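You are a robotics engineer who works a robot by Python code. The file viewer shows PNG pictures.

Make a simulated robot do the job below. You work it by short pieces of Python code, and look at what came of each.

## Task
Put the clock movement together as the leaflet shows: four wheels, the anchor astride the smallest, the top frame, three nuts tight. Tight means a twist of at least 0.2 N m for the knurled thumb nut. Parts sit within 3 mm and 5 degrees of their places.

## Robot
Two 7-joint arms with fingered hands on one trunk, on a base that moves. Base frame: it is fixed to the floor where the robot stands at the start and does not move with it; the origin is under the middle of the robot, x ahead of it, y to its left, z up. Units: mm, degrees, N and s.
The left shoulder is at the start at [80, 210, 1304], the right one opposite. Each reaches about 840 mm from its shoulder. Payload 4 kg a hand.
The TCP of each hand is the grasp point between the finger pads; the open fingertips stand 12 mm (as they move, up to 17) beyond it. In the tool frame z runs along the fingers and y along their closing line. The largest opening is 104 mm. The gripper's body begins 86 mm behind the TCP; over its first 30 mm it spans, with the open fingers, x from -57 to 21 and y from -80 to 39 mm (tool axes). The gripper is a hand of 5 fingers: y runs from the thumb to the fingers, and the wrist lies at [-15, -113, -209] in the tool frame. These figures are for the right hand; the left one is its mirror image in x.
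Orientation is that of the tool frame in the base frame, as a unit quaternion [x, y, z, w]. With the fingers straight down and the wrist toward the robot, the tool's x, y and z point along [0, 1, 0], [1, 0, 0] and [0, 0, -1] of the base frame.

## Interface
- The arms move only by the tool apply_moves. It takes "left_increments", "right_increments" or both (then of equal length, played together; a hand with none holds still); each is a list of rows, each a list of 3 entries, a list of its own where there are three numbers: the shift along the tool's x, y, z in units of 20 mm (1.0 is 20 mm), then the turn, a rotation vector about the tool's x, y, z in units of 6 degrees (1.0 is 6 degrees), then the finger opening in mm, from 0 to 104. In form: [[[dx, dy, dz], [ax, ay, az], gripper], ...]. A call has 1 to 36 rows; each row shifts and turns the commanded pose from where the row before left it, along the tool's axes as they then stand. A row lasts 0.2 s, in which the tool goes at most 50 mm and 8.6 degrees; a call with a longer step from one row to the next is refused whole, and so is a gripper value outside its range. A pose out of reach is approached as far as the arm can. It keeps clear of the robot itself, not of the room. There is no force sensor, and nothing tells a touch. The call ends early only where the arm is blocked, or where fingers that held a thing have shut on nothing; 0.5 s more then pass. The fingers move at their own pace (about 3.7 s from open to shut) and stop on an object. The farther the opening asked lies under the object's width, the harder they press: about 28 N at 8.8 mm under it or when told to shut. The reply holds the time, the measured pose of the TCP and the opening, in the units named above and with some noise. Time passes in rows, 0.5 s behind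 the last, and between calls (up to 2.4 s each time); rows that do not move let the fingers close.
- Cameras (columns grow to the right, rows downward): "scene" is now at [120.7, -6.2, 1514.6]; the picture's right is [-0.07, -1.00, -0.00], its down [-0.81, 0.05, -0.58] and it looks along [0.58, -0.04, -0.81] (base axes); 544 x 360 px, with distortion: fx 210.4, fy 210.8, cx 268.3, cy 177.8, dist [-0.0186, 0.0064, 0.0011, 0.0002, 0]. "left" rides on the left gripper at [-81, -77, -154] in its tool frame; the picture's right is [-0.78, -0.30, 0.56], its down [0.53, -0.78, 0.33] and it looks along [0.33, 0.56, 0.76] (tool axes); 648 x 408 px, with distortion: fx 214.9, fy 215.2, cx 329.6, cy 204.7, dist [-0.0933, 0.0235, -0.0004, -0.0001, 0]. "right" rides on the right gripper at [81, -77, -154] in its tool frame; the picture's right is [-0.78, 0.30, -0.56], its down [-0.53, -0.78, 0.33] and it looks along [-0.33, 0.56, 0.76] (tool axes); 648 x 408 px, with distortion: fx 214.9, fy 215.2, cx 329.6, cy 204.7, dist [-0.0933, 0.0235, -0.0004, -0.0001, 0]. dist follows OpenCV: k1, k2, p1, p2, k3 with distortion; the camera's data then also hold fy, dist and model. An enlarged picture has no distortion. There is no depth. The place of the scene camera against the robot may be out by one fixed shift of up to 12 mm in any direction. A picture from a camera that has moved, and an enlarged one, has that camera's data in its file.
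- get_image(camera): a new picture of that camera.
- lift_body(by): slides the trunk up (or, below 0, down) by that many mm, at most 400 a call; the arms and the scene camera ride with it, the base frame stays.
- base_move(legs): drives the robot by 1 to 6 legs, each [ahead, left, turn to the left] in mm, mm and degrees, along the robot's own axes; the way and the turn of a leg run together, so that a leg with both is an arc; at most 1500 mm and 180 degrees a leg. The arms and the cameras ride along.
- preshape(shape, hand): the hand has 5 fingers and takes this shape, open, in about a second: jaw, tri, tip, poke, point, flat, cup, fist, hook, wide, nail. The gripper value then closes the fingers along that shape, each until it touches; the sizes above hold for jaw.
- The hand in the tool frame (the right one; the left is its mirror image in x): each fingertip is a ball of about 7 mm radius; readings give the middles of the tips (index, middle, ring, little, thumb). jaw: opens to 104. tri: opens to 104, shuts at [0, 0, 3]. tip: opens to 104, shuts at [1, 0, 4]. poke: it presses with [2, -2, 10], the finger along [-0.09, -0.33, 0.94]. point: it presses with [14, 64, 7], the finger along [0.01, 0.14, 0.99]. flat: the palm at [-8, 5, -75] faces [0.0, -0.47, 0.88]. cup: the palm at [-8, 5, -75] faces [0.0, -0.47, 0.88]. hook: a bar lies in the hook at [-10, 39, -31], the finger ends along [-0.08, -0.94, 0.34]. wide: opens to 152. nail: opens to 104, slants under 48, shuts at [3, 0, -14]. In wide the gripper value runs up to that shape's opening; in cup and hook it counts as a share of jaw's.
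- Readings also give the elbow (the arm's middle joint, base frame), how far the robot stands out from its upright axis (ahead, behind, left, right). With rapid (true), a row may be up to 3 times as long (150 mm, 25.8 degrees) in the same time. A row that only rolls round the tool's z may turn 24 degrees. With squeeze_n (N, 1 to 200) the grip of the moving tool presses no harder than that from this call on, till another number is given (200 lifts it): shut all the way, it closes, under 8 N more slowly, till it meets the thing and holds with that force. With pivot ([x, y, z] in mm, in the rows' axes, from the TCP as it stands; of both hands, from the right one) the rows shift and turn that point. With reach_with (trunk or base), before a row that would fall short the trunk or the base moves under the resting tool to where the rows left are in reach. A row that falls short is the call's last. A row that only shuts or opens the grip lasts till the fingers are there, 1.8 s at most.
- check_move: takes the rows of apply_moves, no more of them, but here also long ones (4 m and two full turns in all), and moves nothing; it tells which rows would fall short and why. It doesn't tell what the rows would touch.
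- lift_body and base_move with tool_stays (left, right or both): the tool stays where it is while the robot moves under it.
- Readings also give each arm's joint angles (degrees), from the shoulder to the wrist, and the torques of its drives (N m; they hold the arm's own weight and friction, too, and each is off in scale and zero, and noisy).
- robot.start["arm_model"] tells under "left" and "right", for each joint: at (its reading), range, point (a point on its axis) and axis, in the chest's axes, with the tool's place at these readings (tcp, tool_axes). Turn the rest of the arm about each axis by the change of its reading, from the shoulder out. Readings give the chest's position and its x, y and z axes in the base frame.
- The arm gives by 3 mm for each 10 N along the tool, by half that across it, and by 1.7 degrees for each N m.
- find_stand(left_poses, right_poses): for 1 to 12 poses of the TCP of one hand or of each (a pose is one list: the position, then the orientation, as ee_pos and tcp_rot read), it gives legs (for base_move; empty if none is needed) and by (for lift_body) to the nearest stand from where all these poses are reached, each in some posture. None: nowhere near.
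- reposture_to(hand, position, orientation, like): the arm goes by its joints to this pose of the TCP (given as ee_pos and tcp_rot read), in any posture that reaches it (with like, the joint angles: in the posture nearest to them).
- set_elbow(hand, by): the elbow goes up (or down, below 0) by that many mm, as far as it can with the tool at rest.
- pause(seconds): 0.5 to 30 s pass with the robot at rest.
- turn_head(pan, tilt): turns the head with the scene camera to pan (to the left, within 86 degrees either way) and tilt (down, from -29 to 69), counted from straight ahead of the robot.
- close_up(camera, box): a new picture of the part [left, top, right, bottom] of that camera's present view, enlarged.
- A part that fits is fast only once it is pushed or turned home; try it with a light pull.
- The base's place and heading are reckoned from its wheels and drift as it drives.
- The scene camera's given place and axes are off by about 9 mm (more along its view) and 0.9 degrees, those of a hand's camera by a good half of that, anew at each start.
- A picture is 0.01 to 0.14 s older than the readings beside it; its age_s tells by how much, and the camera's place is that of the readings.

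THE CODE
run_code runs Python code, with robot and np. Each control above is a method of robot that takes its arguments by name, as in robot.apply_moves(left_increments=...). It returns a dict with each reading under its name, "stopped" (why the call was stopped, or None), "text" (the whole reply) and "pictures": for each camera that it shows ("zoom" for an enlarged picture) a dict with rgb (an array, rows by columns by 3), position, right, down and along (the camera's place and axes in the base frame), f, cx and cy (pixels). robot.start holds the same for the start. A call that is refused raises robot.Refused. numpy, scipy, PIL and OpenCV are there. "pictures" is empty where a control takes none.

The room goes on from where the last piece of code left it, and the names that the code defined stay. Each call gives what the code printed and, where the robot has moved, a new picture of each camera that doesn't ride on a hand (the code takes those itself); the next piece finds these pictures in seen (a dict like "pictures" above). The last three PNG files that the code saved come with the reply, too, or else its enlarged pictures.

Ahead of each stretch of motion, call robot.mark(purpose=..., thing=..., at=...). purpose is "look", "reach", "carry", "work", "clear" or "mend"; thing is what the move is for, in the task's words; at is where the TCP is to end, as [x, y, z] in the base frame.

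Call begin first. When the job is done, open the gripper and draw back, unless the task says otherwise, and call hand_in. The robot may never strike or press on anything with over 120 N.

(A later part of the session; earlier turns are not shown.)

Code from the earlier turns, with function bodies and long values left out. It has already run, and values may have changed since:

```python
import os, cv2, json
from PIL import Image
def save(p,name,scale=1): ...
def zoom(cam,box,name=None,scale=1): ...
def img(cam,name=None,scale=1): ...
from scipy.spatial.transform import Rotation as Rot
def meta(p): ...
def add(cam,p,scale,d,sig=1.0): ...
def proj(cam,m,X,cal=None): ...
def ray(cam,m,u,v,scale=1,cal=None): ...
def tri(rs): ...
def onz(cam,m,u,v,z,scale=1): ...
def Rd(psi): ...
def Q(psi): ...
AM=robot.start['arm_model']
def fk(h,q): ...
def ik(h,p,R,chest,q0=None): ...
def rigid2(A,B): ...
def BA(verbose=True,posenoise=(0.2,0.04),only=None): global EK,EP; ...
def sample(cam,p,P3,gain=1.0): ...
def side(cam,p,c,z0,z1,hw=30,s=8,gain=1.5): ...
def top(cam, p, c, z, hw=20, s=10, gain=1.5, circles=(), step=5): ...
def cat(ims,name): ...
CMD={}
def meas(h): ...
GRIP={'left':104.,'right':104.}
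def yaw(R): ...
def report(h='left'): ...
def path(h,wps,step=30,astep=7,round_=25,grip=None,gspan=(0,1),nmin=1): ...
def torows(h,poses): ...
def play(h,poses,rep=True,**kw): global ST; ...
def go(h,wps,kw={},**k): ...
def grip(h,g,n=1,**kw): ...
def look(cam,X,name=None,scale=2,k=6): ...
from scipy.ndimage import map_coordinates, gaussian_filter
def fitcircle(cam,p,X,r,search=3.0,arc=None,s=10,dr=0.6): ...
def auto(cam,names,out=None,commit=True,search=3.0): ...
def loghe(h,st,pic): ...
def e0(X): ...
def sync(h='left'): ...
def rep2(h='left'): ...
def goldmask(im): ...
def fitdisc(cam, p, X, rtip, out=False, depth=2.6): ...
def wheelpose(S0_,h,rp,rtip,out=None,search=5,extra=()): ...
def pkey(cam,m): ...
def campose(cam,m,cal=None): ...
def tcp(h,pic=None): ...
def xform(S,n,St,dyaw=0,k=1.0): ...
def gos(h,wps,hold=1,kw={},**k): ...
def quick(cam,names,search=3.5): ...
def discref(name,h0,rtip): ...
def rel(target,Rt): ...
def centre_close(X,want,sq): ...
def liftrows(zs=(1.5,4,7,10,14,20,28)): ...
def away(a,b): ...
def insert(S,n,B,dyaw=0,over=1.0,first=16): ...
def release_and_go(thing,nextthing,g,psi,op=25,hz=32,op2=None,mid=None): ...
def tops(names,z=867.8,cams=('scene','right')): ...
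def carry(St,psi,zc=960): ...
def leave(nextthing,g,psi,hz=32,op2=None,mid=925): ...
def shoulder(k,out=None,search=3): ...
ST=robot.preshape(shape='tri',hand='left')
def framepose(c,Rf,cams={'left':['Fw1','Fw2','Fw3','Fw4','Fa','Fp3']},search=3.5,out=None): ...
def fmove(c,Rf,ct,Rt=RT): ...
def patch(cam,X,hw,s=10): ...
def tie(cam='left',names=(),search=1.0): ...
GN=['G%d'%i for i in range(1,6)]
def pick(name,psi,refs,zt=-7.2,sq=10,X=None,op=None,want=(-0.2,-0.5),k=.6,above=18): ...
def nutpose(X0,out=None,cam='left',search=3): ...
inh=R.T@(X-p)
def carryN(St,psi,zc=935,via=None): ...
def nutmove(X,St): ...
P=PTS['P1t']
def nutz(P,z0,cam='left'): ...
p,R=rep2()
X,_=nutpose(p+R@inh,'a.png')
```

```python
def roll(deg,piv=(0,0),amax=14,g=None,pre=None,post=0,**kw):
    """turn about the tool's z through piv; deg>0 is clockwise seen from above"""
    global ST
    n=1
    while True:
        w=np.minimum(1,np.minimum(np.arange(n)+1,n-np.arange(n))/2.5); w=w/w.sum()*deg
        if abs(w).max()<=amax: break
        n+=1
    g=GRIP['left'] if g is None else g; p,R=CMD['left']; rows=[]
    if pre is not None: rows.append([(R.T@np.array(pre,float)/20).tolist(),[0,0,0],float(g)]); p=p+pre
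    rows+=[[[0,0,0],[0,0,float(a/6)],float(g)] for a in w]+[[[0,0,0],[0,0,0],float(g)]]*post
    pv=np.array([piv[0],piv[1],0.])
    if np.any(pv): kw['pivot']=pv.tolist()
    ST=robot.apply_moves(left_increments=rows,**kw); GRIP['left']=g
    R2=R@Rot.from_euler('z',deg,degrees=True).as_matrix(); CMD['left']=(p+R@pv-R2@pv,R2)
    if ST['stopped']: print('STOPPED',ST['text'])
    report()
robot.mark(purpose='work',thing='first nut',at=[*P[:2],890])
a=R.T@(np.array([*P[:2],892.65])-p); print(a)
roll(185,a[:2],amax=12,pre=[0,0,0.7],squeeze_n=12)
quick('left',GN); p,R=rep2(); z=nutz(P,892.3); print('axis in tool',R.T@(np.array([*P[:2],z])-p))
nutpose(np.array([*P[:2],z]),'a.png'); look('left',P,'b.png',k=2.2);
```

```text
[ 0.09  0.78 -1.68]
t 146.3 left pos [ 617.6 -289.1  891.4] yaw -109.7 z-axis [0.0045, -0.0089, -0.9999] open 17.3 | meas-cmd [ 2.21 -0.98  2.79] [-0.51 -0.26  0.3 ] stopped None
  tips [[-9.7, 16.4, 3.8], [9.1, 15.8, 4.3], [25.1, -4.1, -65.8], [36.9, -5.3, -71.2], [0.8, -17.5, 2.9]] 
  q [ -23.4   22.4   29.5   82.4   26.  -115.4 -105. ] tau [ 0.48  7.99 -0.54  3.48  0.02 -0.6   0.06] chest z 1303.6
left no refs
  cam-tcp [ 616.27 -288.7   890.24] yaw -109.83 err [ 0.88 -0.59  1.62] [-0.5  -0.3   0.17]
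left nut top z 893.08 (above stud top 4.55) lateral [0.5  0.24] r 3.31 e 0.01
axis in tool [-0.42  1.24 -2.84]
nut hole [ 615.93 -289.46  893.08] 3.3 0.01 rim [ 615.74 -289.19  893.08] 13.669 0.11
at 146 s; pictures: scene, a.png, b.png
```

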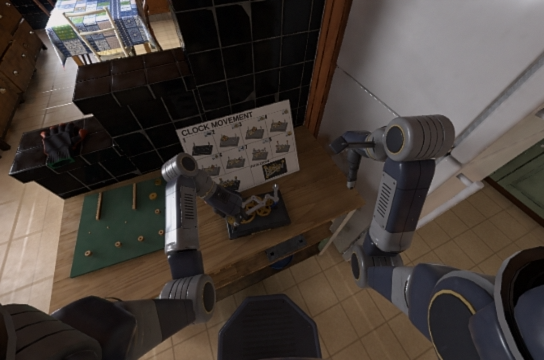

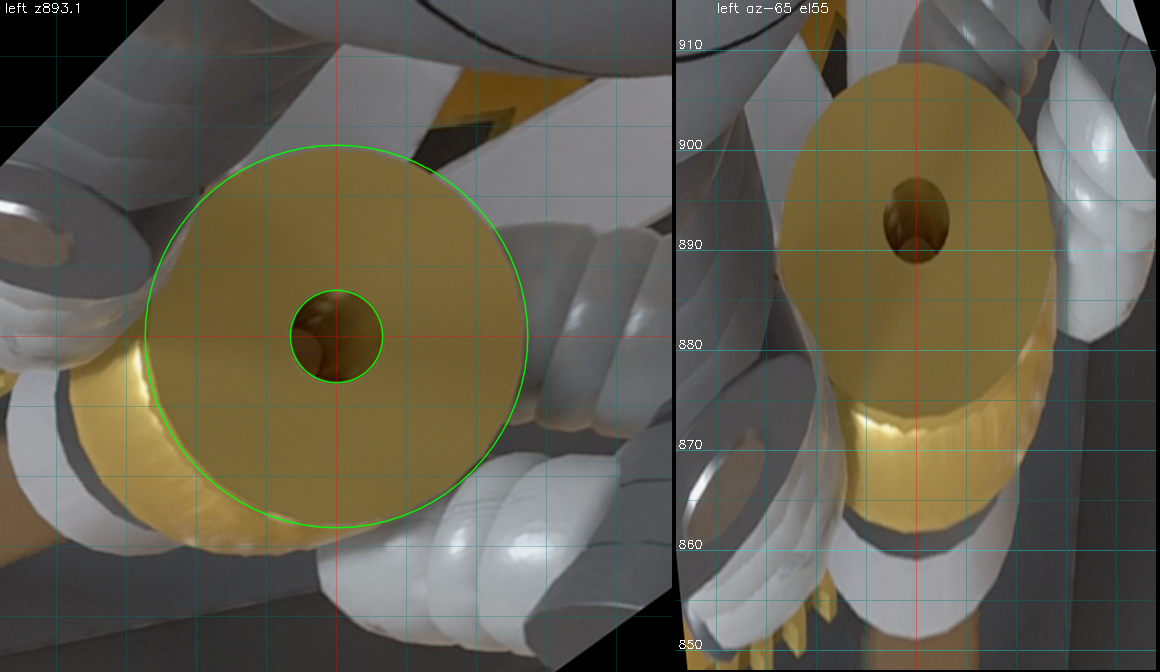

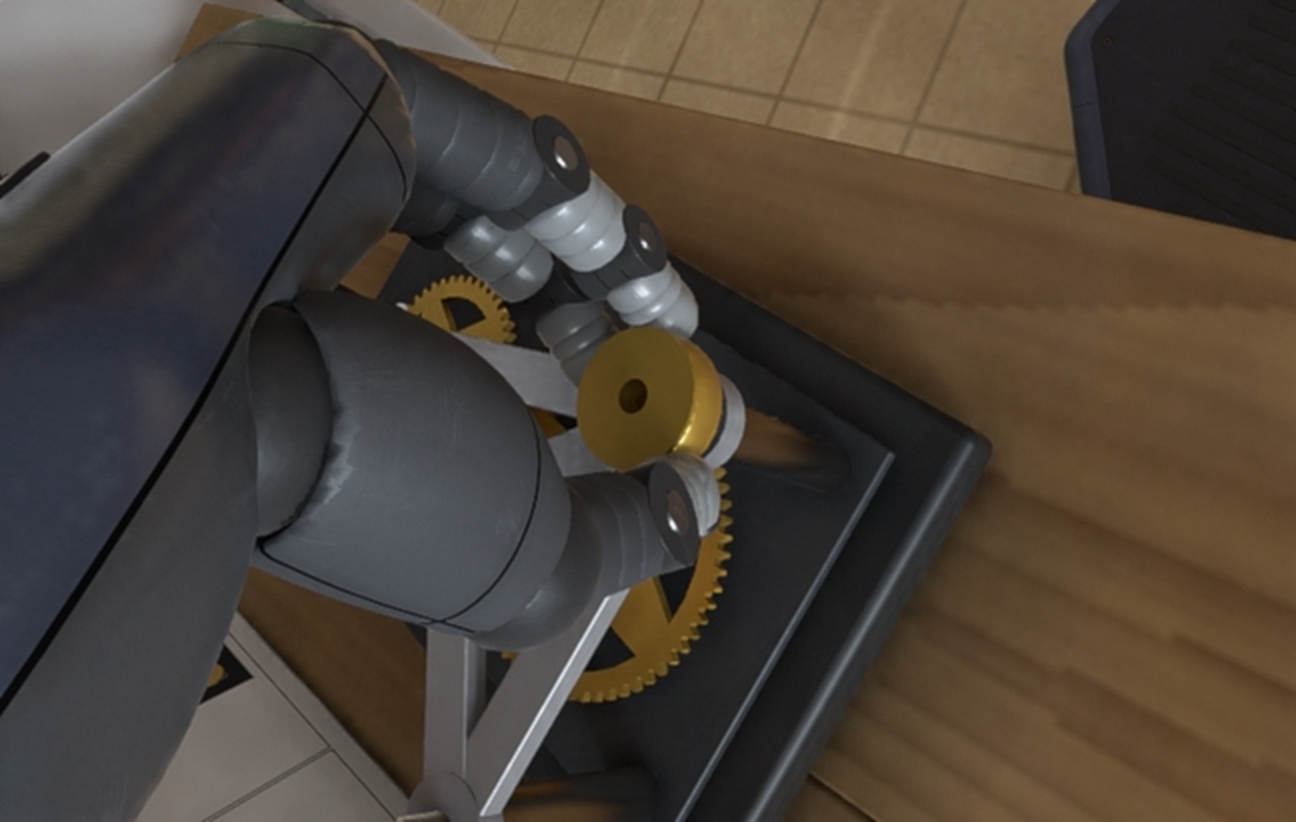

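```python
def prof(deg,amax):
    n=1
    while True:
        w=np.minimum(1,np.minimum(np.arange(n)+1,n-np.arange(n))/2.5); w=w/w.sum()*deg
        if abs(w).max()<=amax: return w
        n+=1
def seq(items,piv=(0,0),**kw):
    """items: ('g',opening) | ('r',deg,amax) | ('m',base shift)"""
    global ST
    p,R=CMD['left']; g=GRIP['left']; rows=[]; pv=np.array([piv[0],piv[1],0.])
    for it in items:
        if it[0]=='g': g=it[1]; rows.append([[0,0,0],[0,0,0],float(g)])
        elif it[0]=='m': d=np.array(it[1],float); rows.append([(R.T@d/20).tolist(),[0,0,0],float(g)]); p=p+d
        else:
            rows+=[[[0,0,0],[0,0,float(a/6)],float(g)] for a in prof(it[1],it[2])]
            R2=R@Rot.from_euler('z',it[1],degrees=True).as_matrix(); p=p+R@pv-R2@pv; R=R2
    if np.any(pv): kw['pivot']=pv.tolist()
    ST=robot.apply_moves(left_increments=rows,**kw); GRIP['left']=g; CMD['left']=(p,R)
    if ST['stopped']: print('STOPPED',ST['text'])
    report()
PV=(0,0.9)
seq([('g',38),('r',-185,20),('m',[0,0,1.0])],PV)
quick('left',GN); p,R=rep2(); z=nutz(P,892.3); print('axis in tool',R.T@(np.array([*P[:2],z])-p))
nutpose(np.array([*P[:2],z]),'a.png');
```

```text
t 149.9 left pos [ 616.7 -289.9  892.4] yaw 75.3 z-axis [0.004, -0.0005, -1.0] open 37.1 | meas-cmd [ 1.86 -0.07  2.79] [-0.03 -0.23  0.3 ] stopped None
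  tips [[-9.4, 26.5, 3.7], [9.4, 26.1, 4.5], [24.4, -6.5, -55.2], [37.1, -8.1, -61.8], [0.5, -27.5, 2.5]] 
  q [ -46.2   16.3    9.2   87.8  -40.5 -113.6   98.6] tau [ 0.39  8.47 -0.46  4.79 -0.69 -0.12  0.02] chest z 1303.6
left refs ['G1', 'G2', 'G3', 'G4', 'G5'] [-0.26  1.29  0.45 -0.04  0.08  0.11] max px 0.76
  cam-tcp [ 614.68 -290.31  891.19] yaw 75.14 err [-0.16 -0.47  1.57] [-0.   -0.07  0.14]
left nut top z 892.39 (above stud top 3.86) lateral [-0.03 -0.01] r 3.34 e 0.02
axis in tool [-0.57  0.78 -1.21]
nut hole [ 615.41 -289.71  892.39] 3.35 0.01 rim [ 615.62 -289.99  892.39] 13.75 0.12
at 150 s; pictures: scene, a.png
```

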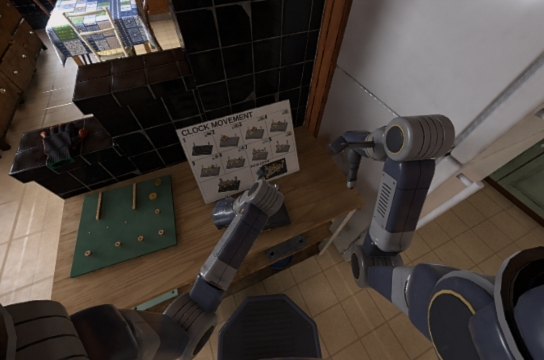

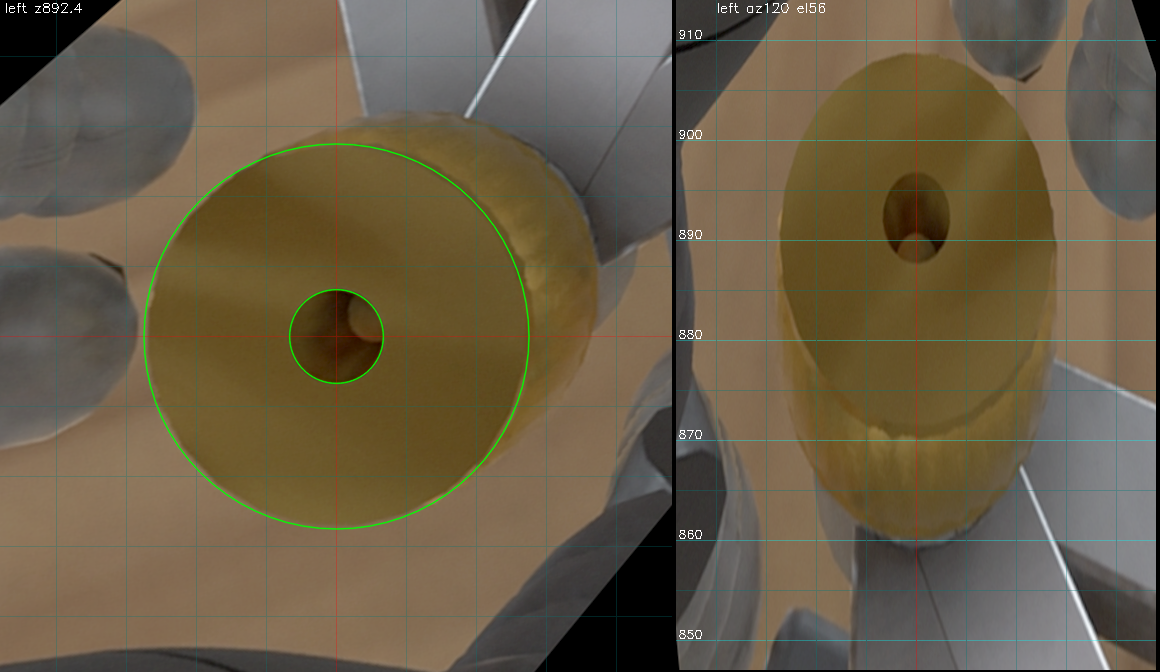

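```python
strips=[]
def gauge(P,z0,refs=GN):
    quick('left',refs); p,R=rep2(); z=nutz(P,z0); a=R.T@(np.array([*P[:2],z])-p); print('axis in tool',a)
    pic=look('left',[*P[:2],z]); X=fitcircle('left',pic,[*P[:2],z],3.3,1.5,dr=.4)[0]
    o,_=campose('left',pic); d=(X-o)[:2]; d/=np.linalg.norm(d); a_,z_=np.meshgrid(np.arange(-5,5,1/25),np.arange(7,-7,-1/25))
    im=sample('left',pic,np.stack([X[0]+a_*d[1],X[1]-a_*d[0],z+z_],-1),2.0)
    for k in range(-6,7): cv2.line(im,(0,175-25*k),(60,175-25*k),(0,255,255),1); cv2.line(im,(190,175-25*k),(250,175-25*k),(0,255,255),1); cv2.putText(im,str(k),(2,173-25*k),0,.4,(255,255,255))
    strips.append(im); return z,a,R
z,a,R=gauge(P,z)
for i in range(2):
    d=R@((a-[0,0.9,-1.0])*[.5,.5,.8])
    seq([('m',d),('g',0),('r',190,15),('g',38),('r',-190,21)],PV,squeeze_n=12)
    z,a,R=gauge(P,z-.5)
cat(strips,'a.png')
```

```text
left refs ['G1', 'G2', 'G3', 'G4', 'G5'] [-0.31  1.24  0.46 -0.05  0.1   0.12] max px 0.69
  cam-tcp [ 614.7  -290.28  891.2 ] yaw 75.13 err [-0.15 -0.45  1.59] [-0.02 -0.07  0.13]
left nut top z 892.43 (above stud top 3.90) lateral [-0.01 -0.  ] r 3.34 e 0.01
axis in tool [-0.56  0.75 -1.23]
t 157.8 left pos [ 616.5 -291.6  891.1] yaw 75.2 z-axis [0.004, -0.0005, -1.0] open 38.1 | meas-cmd [ 1.4  -1.63  1.31] [-0.03 -0.23  0.18] stopped None
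  tips [[-9.4, 26.5, 3.7], [9.4, 26.1, 4.5], [24.4, -6.5, -55.2], [37.1, -8.8, -61.5], [0.5, -27.5, 2.5]] 
  q [ -33.6   16.2   -6.8   87.7  -35.4 -115.7  101.8] tau [-0.08  9.01 -0.26  4.36 -0.63 -0.13  0.02] chest z 1303.9
left refs ['G1', 'G2', 'G3', 'G4', 'G5'] [ 0.35 -0.49  0.11 -0.06  0.03 -0.05] max px 0.57
  cam-tcp [ 614.87 -291.34  891.05] yaw 75.13 err [-0.23 -1.36  1.26] [-0.09 -0.19  0.13]
left nut top z 891.74 (above stud top 3.21) lateral [0.07 0.04] r 3.34 e 0.02
axis in tool [-0.13  1.73 -0.69]
t 165.7 left pos [ 616.3 -290.4  890.9] yaw 75.3 z-axis [0.0035, -0.0045, -1.0] open 38.8 | meas-cmd [ 1.03 -0.81  1.36] [-0.26 -0.2   0.3 ] stopped None
  tips [[-9.4, 26.5, 3.7], [9.4, 26.1, 4.5], [24.6, -7.1, -56.2], [35.5, -9.1, -60.6], [0.5, -27.5, 2.5]] 
  q [ -33.6   16.3   -6.4   87.8  -35.5 -115.6  101.6] tau [-0.26  8.93 -0.05  4.54 -0.7  -0.19  0.  ] chest z 1303.6
left refs ['G1', 'G2', 'G3', 'G4', 'G5'] [ 0.16  0.53 -0.38 -0.01  0.03  0.03] max px 0.69
  cam-tcp [ 615.66 -290.62  891.44] yaw 75.19 err [ 0.4  -1.03  1.9 ] [-0.27 -0.14  0.19]
left nut top z 891.27 (above stud top 2.74) lateral [0.04 0.02] r 3.34 e 0.01
axis in tool [0.46 0.83 0.17]
at 166 s; pictures: scene, a.png
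```

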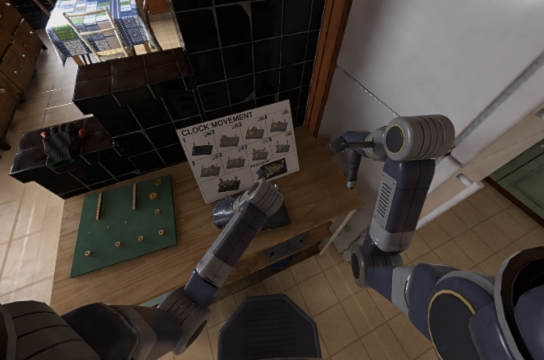

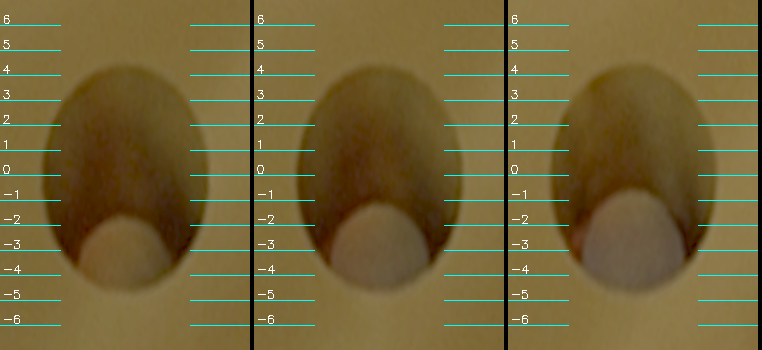

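```python
d=R@((a-[0,0.9,-1.0])*[.5,.5,.8])
seq([('m',d),('g',0),('r',190,15)],PV,squeeze_n=12); rep2()
pic=look('left',P+[0,0,2],'a.png',k=6)
```

```text
t 170.5 left pos [ 615.8 -288.9  890.3] yaw -115.1 z-axis [0.0056, -0.0115, -0.9999] open 18.0 | meas-cmd [ 0.15 -1.01  1.69] [-0.66 -0.32 -0.07] stopped None
  tips [[-8.9, 16.3, 4.1], [8.4, 16.0, 4.1], [25.5, -3.5, -66.4], [37.1, -6.4, -71.1], [1.9, -17.1, 2.0]] 
  q [ -11.3   22.    12.4   80.3   32.4 -115.2 -105.1] tau [ 1.27  9.58 -0.08  4.97 -0.03 -0.75  0.07] chest z 1303.2
  cam-tcp [ 614.43 -288.94  889.93] yaw -115.20 err [-1.22 -1.05  1.32] [-0.77 -0.31 -0.2 ]
at 171 s; pictures: scene, a.png
```

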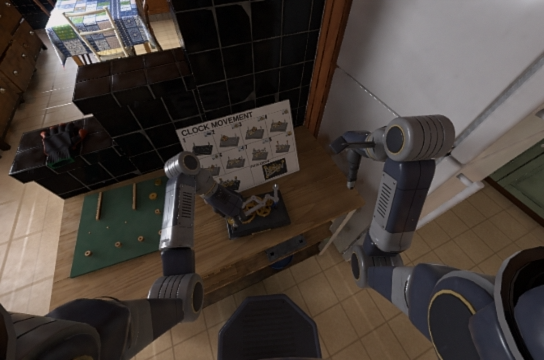

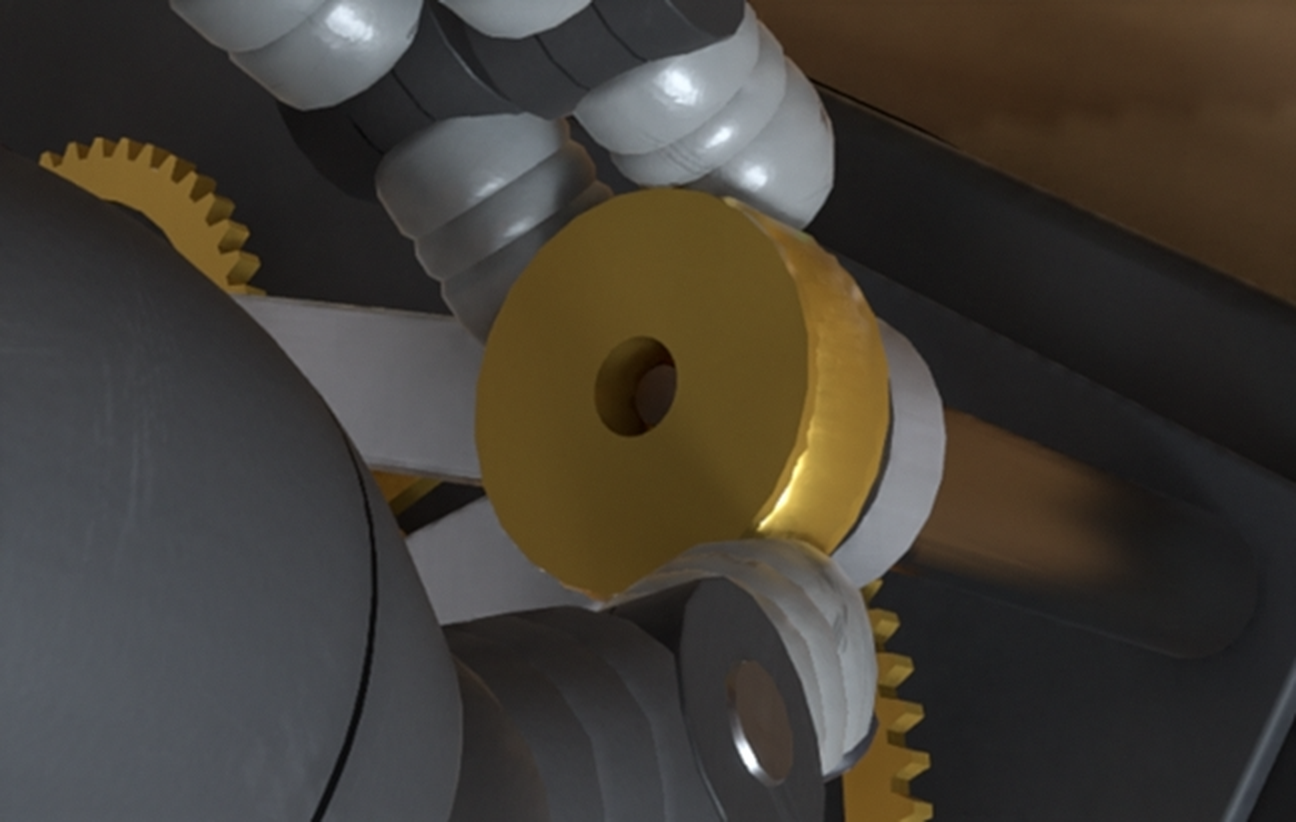

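```python
seq([('g',38),('r',-190,21)],PV)
z,a,R=gauge(P,z-.5); cat(strips,'b.png')
d=R@((a-[0,0.9,-1.0])*[.5,.5,.8])
seq([('m',d),('g',0),('r',90,14)],PV,squeeze_n=16); rep2()
pic=look('left',P+[0,0,2],'a.png',k=6)
```

```text
t 174.1 left pos [ 617.7 -289.   890.9] yaw 75.1 z-axis [0.0037, -0.0025, -1.0] open 39.1 | meas-cmd [2.66 0.57 2.29] [-0.14 -0.21  0.07] stopped None
  tips [[-8.1, 26.3, 3.5], [8.7, 25.3, 4.7], [25.2, -7.0, -55.2], [37.2, -8.4, -61.7], [-0.4, -26.5, 2.3]] 
  q [ -33.9   16.    -5.9   88.   -35.7 -115.1  101.4] tau [-0.26  8.71  0.07  4.89 -0.63 -0.2   0.04] chest z 1303.2
left refs ['G1', 'G2', 'G3', 'G4', 'G5'] [ 0.56  1.8  -0.57  0.04  0.08  0.28] max px 0.47
  cam-tcp [ 615.76 -289.28  889.91] yaw 74.87 err [0.72 0.29 1.3 ] [-0.3  -0.13 -0.13]
left nut top z 890.73 (above stud top 2.20) lateral [0.07 0.04] r 3.34 e 0.01
axis in tool [ 0.2  -0.49 -0.83]
t 177.7 left pos [ 616.1 -288.7  891.1] yaw -15.0 z-axis [0.0068, -0.0023, -1.0] open 18.7 | meas-cmd [1.98 0.42 2.63] [-0.13 -0.39  0.05] stopped None
  tips [[-9.0, 16.8, 3.5], [8.7, 15.4, 4.8], [24.9, -4.2, -66.6], [36.9, -5.1, -70.5], [0.7, -16.9, 2.4]] 
  q [-21.6  -8.4   3.4 112.   -1.2 -66.1   2.8] tau [-0.92  3.43 -0.92  5.96  0.73  0.65  0.08] chest z 1303.5
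  cam-tcp [ 615.52 -289.2   889.14] yaw -14.93 err [ 1.39 -0.08  0.67] [-0.12 -0.39  0.07]
at 178 s; pictures: scene, b.png, a.png
```

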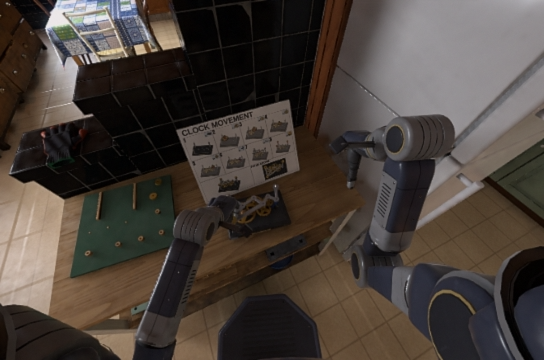

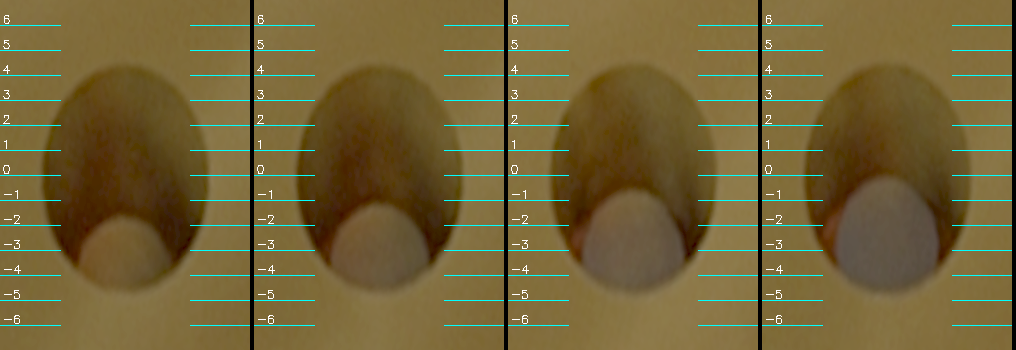

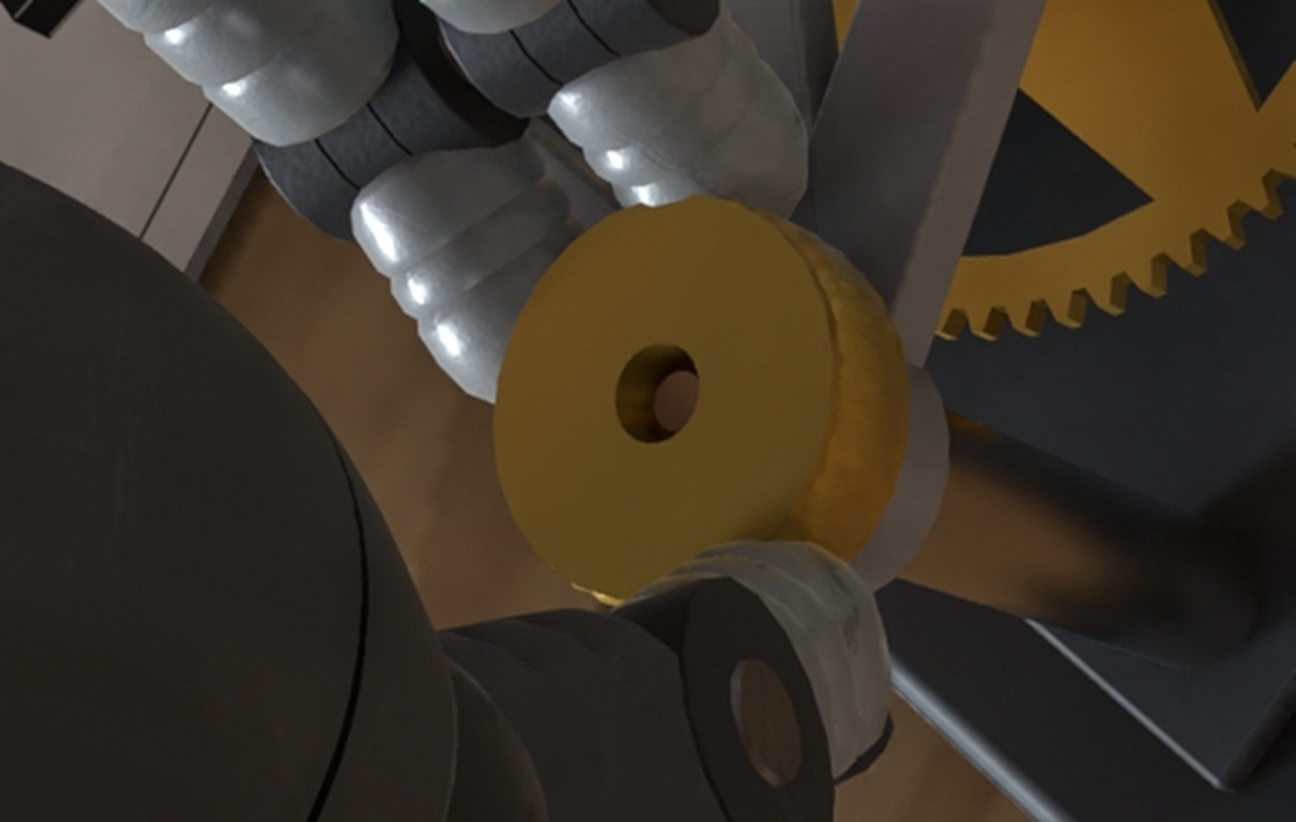

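```python
FREE=[([-5.1,31.0,-4.9,98.4,-3.6,-92.7,8.7],[-0.48,10.81,-0.13,4.54,-0.1,0.89,0.05]),([52.5,34.1,22.9,96.3,24.9,-114.4,-59.9],[-0.46,10.9,-0.88,4.23,0.67,0.52,0.09]),([52.5,34.1,22.9,96.3,24.9,-114.4,-59.9],[-0.44,10.92,-0.78,3.99,0.67,0.44,0.02]),
([30.3,7.4,20.6,99.3,5.2,-69.9,-12.7],[-0.15,6.72,-0.15,6.04,0.17,0.76,0]),([30.1,5.6,20.7,90.6,6.3,-59.9,-13.4],[-0.59,6.44,-0.67,6.13,0.13,0.81,0.06]),([-18.4,10,-20.3,88.5,-31,-79.4,60.2],[-0.29,7.92,-0.13,5.77,-0.7,0.43,0.03]),
([-19,13.9,-19.9,97.1,-29.3,-90.2,54.3],[-0.36,8.22,0.25,5.49,-0.72,0.53,0.07]),([20.5,13.7,8.4,88.8,3.4,-65.8,-8.5],[-0.55,9.35,-0.43,5.95,0.04,0.78,0.09]),([20.1,12.1,8.3,84.8,3.5,-60.2,-8.4],[-0.73,8.28,-0.41,6.61,-0.02,0.76,0.1]),
([40.1,19.7,27.3,83.6,7.9,-68.2,-28.1],[-0.19,9.22,-1.23,6.23,0.33,0.78,0.13]),([-21.1,12.7,-21.3,86.3,-22.9,-72.4,49.3],[0.08,7.87,0.14,5.84,-0.59,0.67,0.04]),([15.3,-4,13.5,107,6,-66.6,-7.8],[-0.27,5.53,0.19,6.08,0.02,0.77,0.09]),
([-28.4,22.9,-18.4,73.9,-26.5,-78.8,65.3],[-0.51,10.65,0.23,5.43,-0.74,0.41,0.08]),([33.7,16.7,23.8,86.6,30.2,-95.2,-76.7],[-0.81,8.27,-1.12,5.62,0.9,0.14,0.11]),([-36.6,28.4,-18.2,66.3,-29.9,-87.2,78.2],[-0.46,11.19,-0.03,5.5,-0.87,0.12,0.04]),
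([35,40.1,13.7,44.3,-2.7,-47.2,-9.8],[-0.61,14.24,-0.74,6.14,0.03,0.85,0.1]),([35.2,40.5,13.7,38.5,-2.9,-41.9,-9.7],[-0.14,14.67,-0.41,6.48,0.11,0.86,0.02]),([-23.6,18.1,-21.9,83.3,-30.6,-93.1,73.6],[-0.54,9.63,0.2,5.63,-0.75,0.22,0.11]),
([21.8,5.7,13.5,88.2,-4.1,-57,4.6],[-0.79,6.48,-0.52,6.18,-0.16,0.78,0.1]),([-46.2,16.3,9.2,87.8,-40.5,-113.6,98.6],[0.39,8.47,-0.46,4.79,-0.69,-0.12,0.02]),([-33.6,16.2,-6.8,87.7,-35.4,-115.7,101.8],[-0.08,9.01,-0.26,4.36,-0.63,-0.13,0.02]),
([-33.6,16.3,-6.4,87.8,-35.5,-115.6,101.6],[-0.26,8.93,-0.05,4.54,-0.7,-0.19,0]),([-33.9,16,-5.9,88,-35.7,-115.1,101.4],[-0.26,8.71,0.07,4.89,-0.63,-0.2,0.04])]
def chain(q,h='left'):
    m=AM[h]; R=np.eye(3); t=np.zeros(3); pts=[]; ax=[]
    for i in range(7):
        p=np.array(m['point'][i]); a=np.array(m['axis'][i]); a=a/np.linalg.norm(a); pts.append(R@p+t); ax.append(R@a)
        Ri=Rot.from_rotvec(a*np.radians(q[i]-m['at'][i])).as_matrix(); t=t+R@(p-Ri@p); R=R@Ri
    return np.array(pts)/1e3,np.array(ax),(R@np.array(m['tcp'])+t)/1e3,R@np.array(m['tool_axes']).T
def regr(q):
    pts,ax,e,R=chain(q); up=np.array([0,0,9.81]); Y=np.zeros((7,12))
    for i in range(7):
        if i<3: Y[i,0]=ax[i]@np.cross(pts[3]-pts[i],up)
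        if i<5: Y[i,1]=ax[i]@np.cross(pts[5]-pts[i],up)
        for k in range(3): Y[i,2+k]=ax[i]@np.cross(R[:,k],up)
        Y[i,5+i]=1
    return Y
sg=np.array([.3,.35,.25,.2,.06,.06,.04])
A=np.vstack([regr(q)/sg[:,None] for q,t in FREE]); b=np.concatenate([np.array(t)/sg for q,t in FREE]); GP=np.linalg.lstsq(A,b,rcond=None)[0]
sg=((A@GP-b).reshape(-1,7)*sg).std(0); print(np.round(GP,3).tolist(),sg)
def wrench(q=None,t=None,pr=True):
    q=ST['left_joint angles'] if q is None else q; t=ST['left_joint torques'] if t is None else t
    pts,ax,e,R=chain(q); e=e+R[:,2]*.0035; J=np.hstack([np.cross(ax,e-pts),ax]); r_=np.array(t)-regr(q)@GP
    A=np.vstack([J/sg[:,None],np.diag(1/np.array([20,20,20,.08,.08,5]))]); w=np.linalg.lstsq(A,np.r_[r_/sg,np.zeros(6)],rcond=None)[0]
    if pr: print('hand exerts F',w[:3],'M',w[3:],'sd Mz %.3f'%np.sqrt(np.linalg.inv(A.T@A)[5,5]))
    return w
print(np.array([wrench(q,t,False)[5] for q,t in FREE]))
wrench([-23.4,22.4,29.5,82.4,26,-115.4,-105],[0.48,7.99,-0.54,3.48,0.02,-0.6,0.06]); wrench([-11.3,22,12.4,80.3,32.4,-115.2,-105.1],[1.27,9.58,-0.08,4.97,-0.03,-0.75,0.07]); wrench()
def knurl(P,z,pic=None):
    """the nut's side, unrolled over the angle about its axis in the hand's frame"""
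    pic=pic or look('left',[*P[:2],z-4]); X=fitcircle('left',pic,[*P[:2],z],3.3,2.5,dr=.4)[0]; o,_=campose('left',pic); az=np.arctan2(*(o-X)[1::-1])
    th,zz=np.meshgrid(az+np.radians(np.arange(-40,70,.1)),np.arange(1.5,-11,-1/12))
    im=sample('left',pic,np.stack([X[0]+14*np.cos(th),X[1]+14*np.sin(th),z+zz],-1),1.0).astype(float)
    g=im.mean(-1); g=(g-gaussian_filter(g,(3,30)))/(gaussian_filter(g,(3,30))+5); g=gaussian_filter(g,(3,2))
    return np.repeat(np.clip(128+g*1500,0,255).astype(np.uint8)[...,None],3,-1)
KN=[knurl(P,890.5)]
seq([('r',40,10)],PV); rep2(); wrench(); KN.append(knurl(P,890.4))
Image.fromarray(np.vstack(KN)).save('b.png'); look('left',P+[0,0,2],'a.png',k=6);
```

```text
[2.123, 2.13, 0.005, 0.083, 0.071, -0.365, -0.063, -0.169, -0.753, 0.016, 0.03, 0.089] [0.27 0.42 0.21 0.2  0.05 0.06 0.04]
[-0.02  0.04 -0.05 -0.09  0.01 -0.05 -0.01  0.06  0.1   0.09 -0.06  0.04  0.02  0.03 -0.04  0.07 -0.07  0.04  0.09 -0.02 -0.02 -0.04  0.02]
hand exerts F [-1.73  2.34 -3.53] M [-0.05  0.06 -0.08] sd Mz 0.059
hand exerts F [-0.93  4.69  1.03] M [ 0.01  0.02 -0.11] sd Mz 0.058
hand exerts F [-1.86 -2.09  0.05] M [-0.1   0.02 -0.14] sd Mz 0.064
t 179.1 left pos [ 617.9 -287.8  891.3] yaw -55.0 z-axis [0.0049, -0.0089, -0.9999] open 18.8 | meas-cmd [3.42 0.81 2.83] [-0.51 -0.28  0.02] stopped None
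  tips [[-7.9, 17.3, 3.9], [8.7, 15.4, 4.8], [24.9, -4.2, -66.6], [36.9, -5.1, -70.5], [0.9, -17.0, 2.6]] 
  q [-15.9   0.4  14.  104.4  29.8 -81.5 -52.1] tau [-0.12  5.02 -0.34  5.46  0.69 -0.18  0.04] chest z 1303.5
  cam-tcp [ 615.92 -288.82  890.17] yaw -54.93 err [ 1.44 -0.21  1.7 ] [-0.49 -0.32  0.07]
hand exerts F [-3.01  0.93  0.77] M [-0.04  0.03 -0.12] sd Mz 0.062
at 179 s; pictures: scene, b.png, a.png
```

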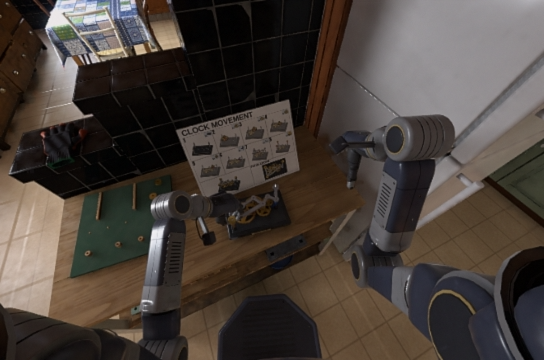

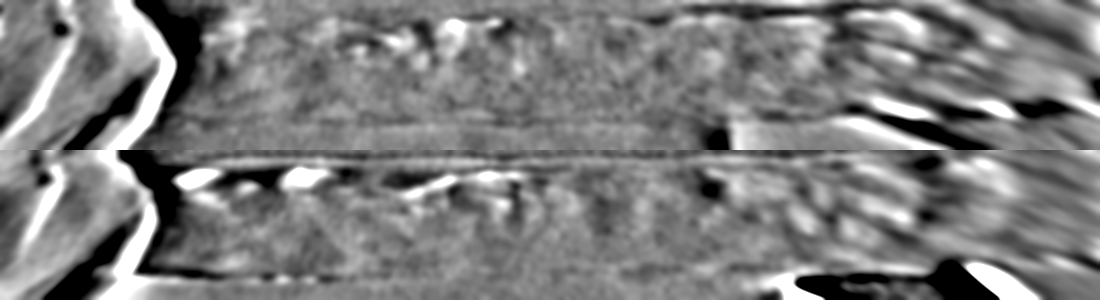

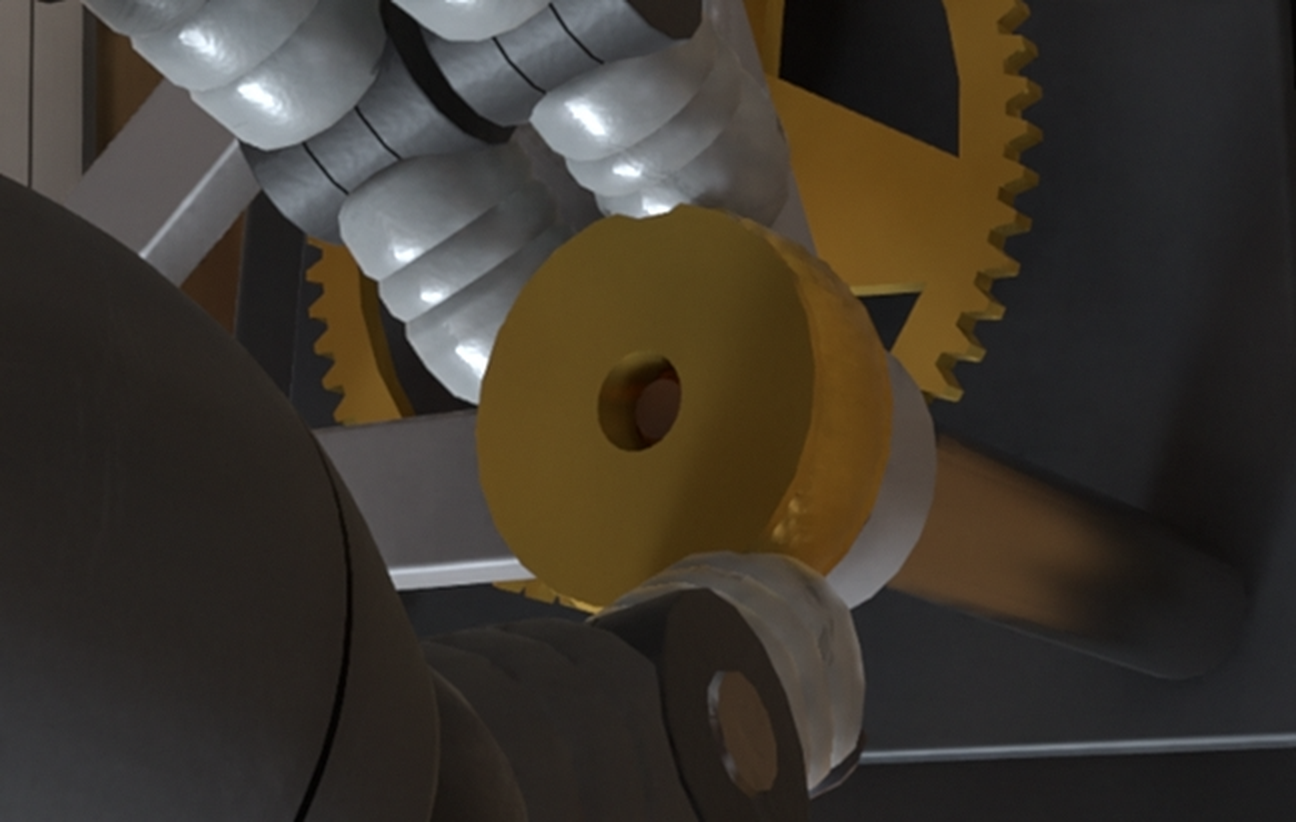

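```python
def facets(P,z,N=None,nav=4,pr=True):
    pics=[look('left',[*P[:2],z-4]) for i in range(nav)]; pic=dict(pics[0]); pic['rgb']=np.mean([q['rgb'].astype(float) for q in pics],0)
    X=fitcircle('left',pic,[*P[:2],z],3.3,2.5,dr=.4)[0]; o,_=campose('left',pic); az=np.arctan2(*(o-X)[1::-1])
    th=az+np.radians(np.arange(85,275,.5)); rr=np.arange(13.0,14.1,.01)
    uv=proj('left',pic,np.stack([X[0]+rr[:,None]*np.cos(th),X[1]+rr[:,None]*np.sin(th),np.full((len(rr),len(th)),z)],-1))
    im=np.stack([map_coordinates(pic['rgb'][...,k],[uv[...,1],uv[...,0]],order=3) for k in range(3)],-1)
    G=np.linalg.norm(gaussian_filter(im,(4,1,0),order=(1,0,0)),axis=-1); w=np.clip(G-0.5*G.max(0),0,None); re=(w*rr[:,None]).sum(0)/w.sum(0)
    from scipy.ndimage import median_filter
    dv=np.clip(re-median_filter(re,41,mode='nearest'),-.07,.07)
    if N is None:
        print([(n,round(abs((dv*np.exp(-1j*n*th)).mean())*2,3)) for n in range(16,50,2)]); return
    c=(dv*np.exp(1j*N*th)).mean()*2; ph=np.degrees(np.angle(c))/N%(360/N)
    if pr: print('facet phase %.2f of %.2f, amp %.3f'%(ph,360/N,abs(c)))
    return ph
facets(P,890.4); cat(strips[-1:],'a.png')
```

```text
[(16, np.float64(0.012)), (18, np.float64(0.01)), (20, np.float64(0.014)), (22, np.float64(0.018)), (24, np.float64(0.04)), (26, np.float64(0.016)), (28, np.float64(0.005)), (30, np.float64(0.001)), (32, np.float64(0.012)), (34, np.float64(0.004)), (36, np.float64(0.008)), (38, np.float64(0.002)), (40, np.float64(0.006)), (42, np.float64(0.004)), (44, np.float64(0.005)), (46, np.float64(0.003)), (48, np.float64(0.011))]
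at 179 s; pictures: a.png
```

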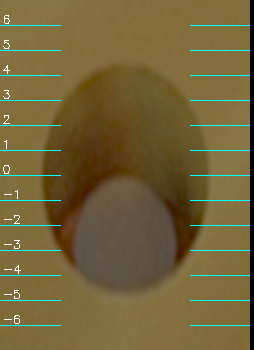

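```python
ph0=facets(P,890.4,24)
seq([('r',52.5,10)],PV,squeeze_n=26); rep2(); wrench(); ph1=facets(P,890.3,24); print('turned cw (mod 15)',(ph0-ph1)%15)
look('left',P+[0,0,2],'a.png',k=6);
```

```text
facet phase 14.19 of 15.00, amp 0.040
t 181.0 left pos [ 620.1 -289.8  890.8] yaw -107.6 z-axis [0.0038, -0.0148, -0.9999] open 16.3 | meas-cmd [ 4.84 -1.31  2.33] [-0.85 -0.22 -0.11] stopped None
  tips [[-9.7, 17.1, 3.7], [9.8, 12.7, 3.0], [24.9, -4.2, -66.6], [36.9, -5.1, -70.5], [0.6, -15.7, 2.7]] 
  q [ -11.3   20.1   13.3   83.1   33.7 -112.   -99.1] tau [-0.26  7.08 -0.95  4.4   0.41 -2.17  0.38] chest z 1304.3
  cam-tcp [ 618.14 -288.9   889.46] yaw -107.72 err [ 2.88 -0.41  0.99] [-0.76 -0.27 -0.21]
hand exerts F [-7.92  3.12  1.91] M [ 0.08  0.03 -0.07] sd Mz 0.059
facet phase 3.45 of 15.00, amp 0.027
turned cw (mod 15) 10.745190347160344
at 181 s; pictures: scene, a.png
```

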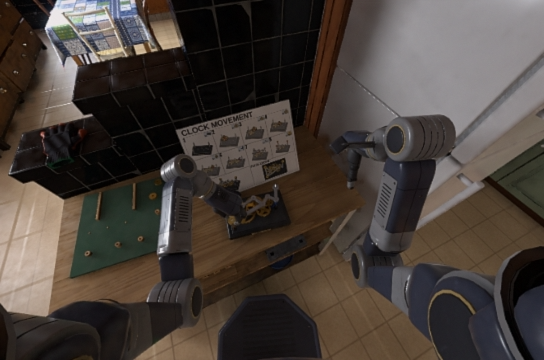

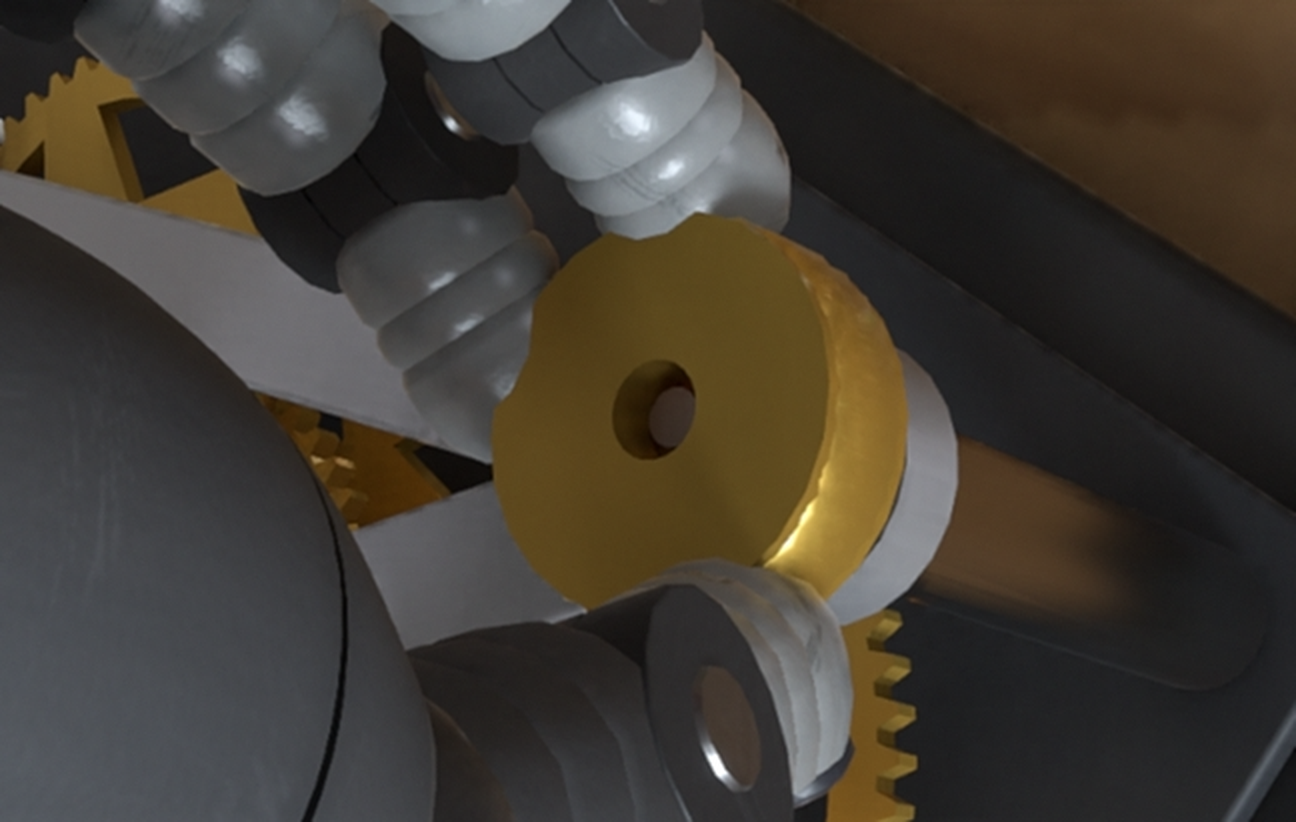

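```python
seq([('g',38),('r',-182.5,21)],PV); wrench()
z,a,R=gauge(P,890.3); cat(strips,'b.png'); facets(P,z,24)
nutpose(np.array([*P[:2],z]),'a.png');
```

```text
t 184.8 left pos [ 615.3 -291.3  890.7] yaw 75.2 z-axis [0.0015, -0.0042, -1.0] open 38.6 | meas-cmd [ 0.54 -1.08  2.23] [-0.24 -0.08  0.18] stopped None
  tips [[-9.1, 26.5, 3.6], [9.1, 26.1, 4.1], [24.8, -7.2, -53.9], [36.6, -8.1, -61.7], [-0.3, -27.1, 2.8]] 
  q [ -33.4   16.2   -6.9   87.7  -35.2 -115.7  101.9] tau [-0.29  8.58 -0.2   4.66 -0.68 -0.08 -0.01] chest z 1303.4
hand exerts F [ 0.38  0.21 -0.41] M [ 0.01  0.02 -0.08] sd Mz 0.061
left refs ['G1', 'G2', 'G3', 'G4', 'G5'] [-1.66 -0.63 -0.47 -0.11  0.03 -0.05] max px 0.68
  cam-tcp [ 614.37 -291.11  890.02] yaw 75.16 err [-0.39 -0.89  1.55] [-0.22 -0.01  0.16]
left nut top z 890.22 (above stud top 1.69) lateral [0.04 0.02] r 3.34 e 0.01
axis in tool [-0.67  1.63 -0.2 ]
facet phase 1.96 of 15.00, amp 0.052
nut hole [ 615.47 -289.68  890.22] 3.34 0.02 rim [ 615.67 -289.97  890.22] 13.751 0.1
at 185 s; pictures: scene, b.png, a.png
```

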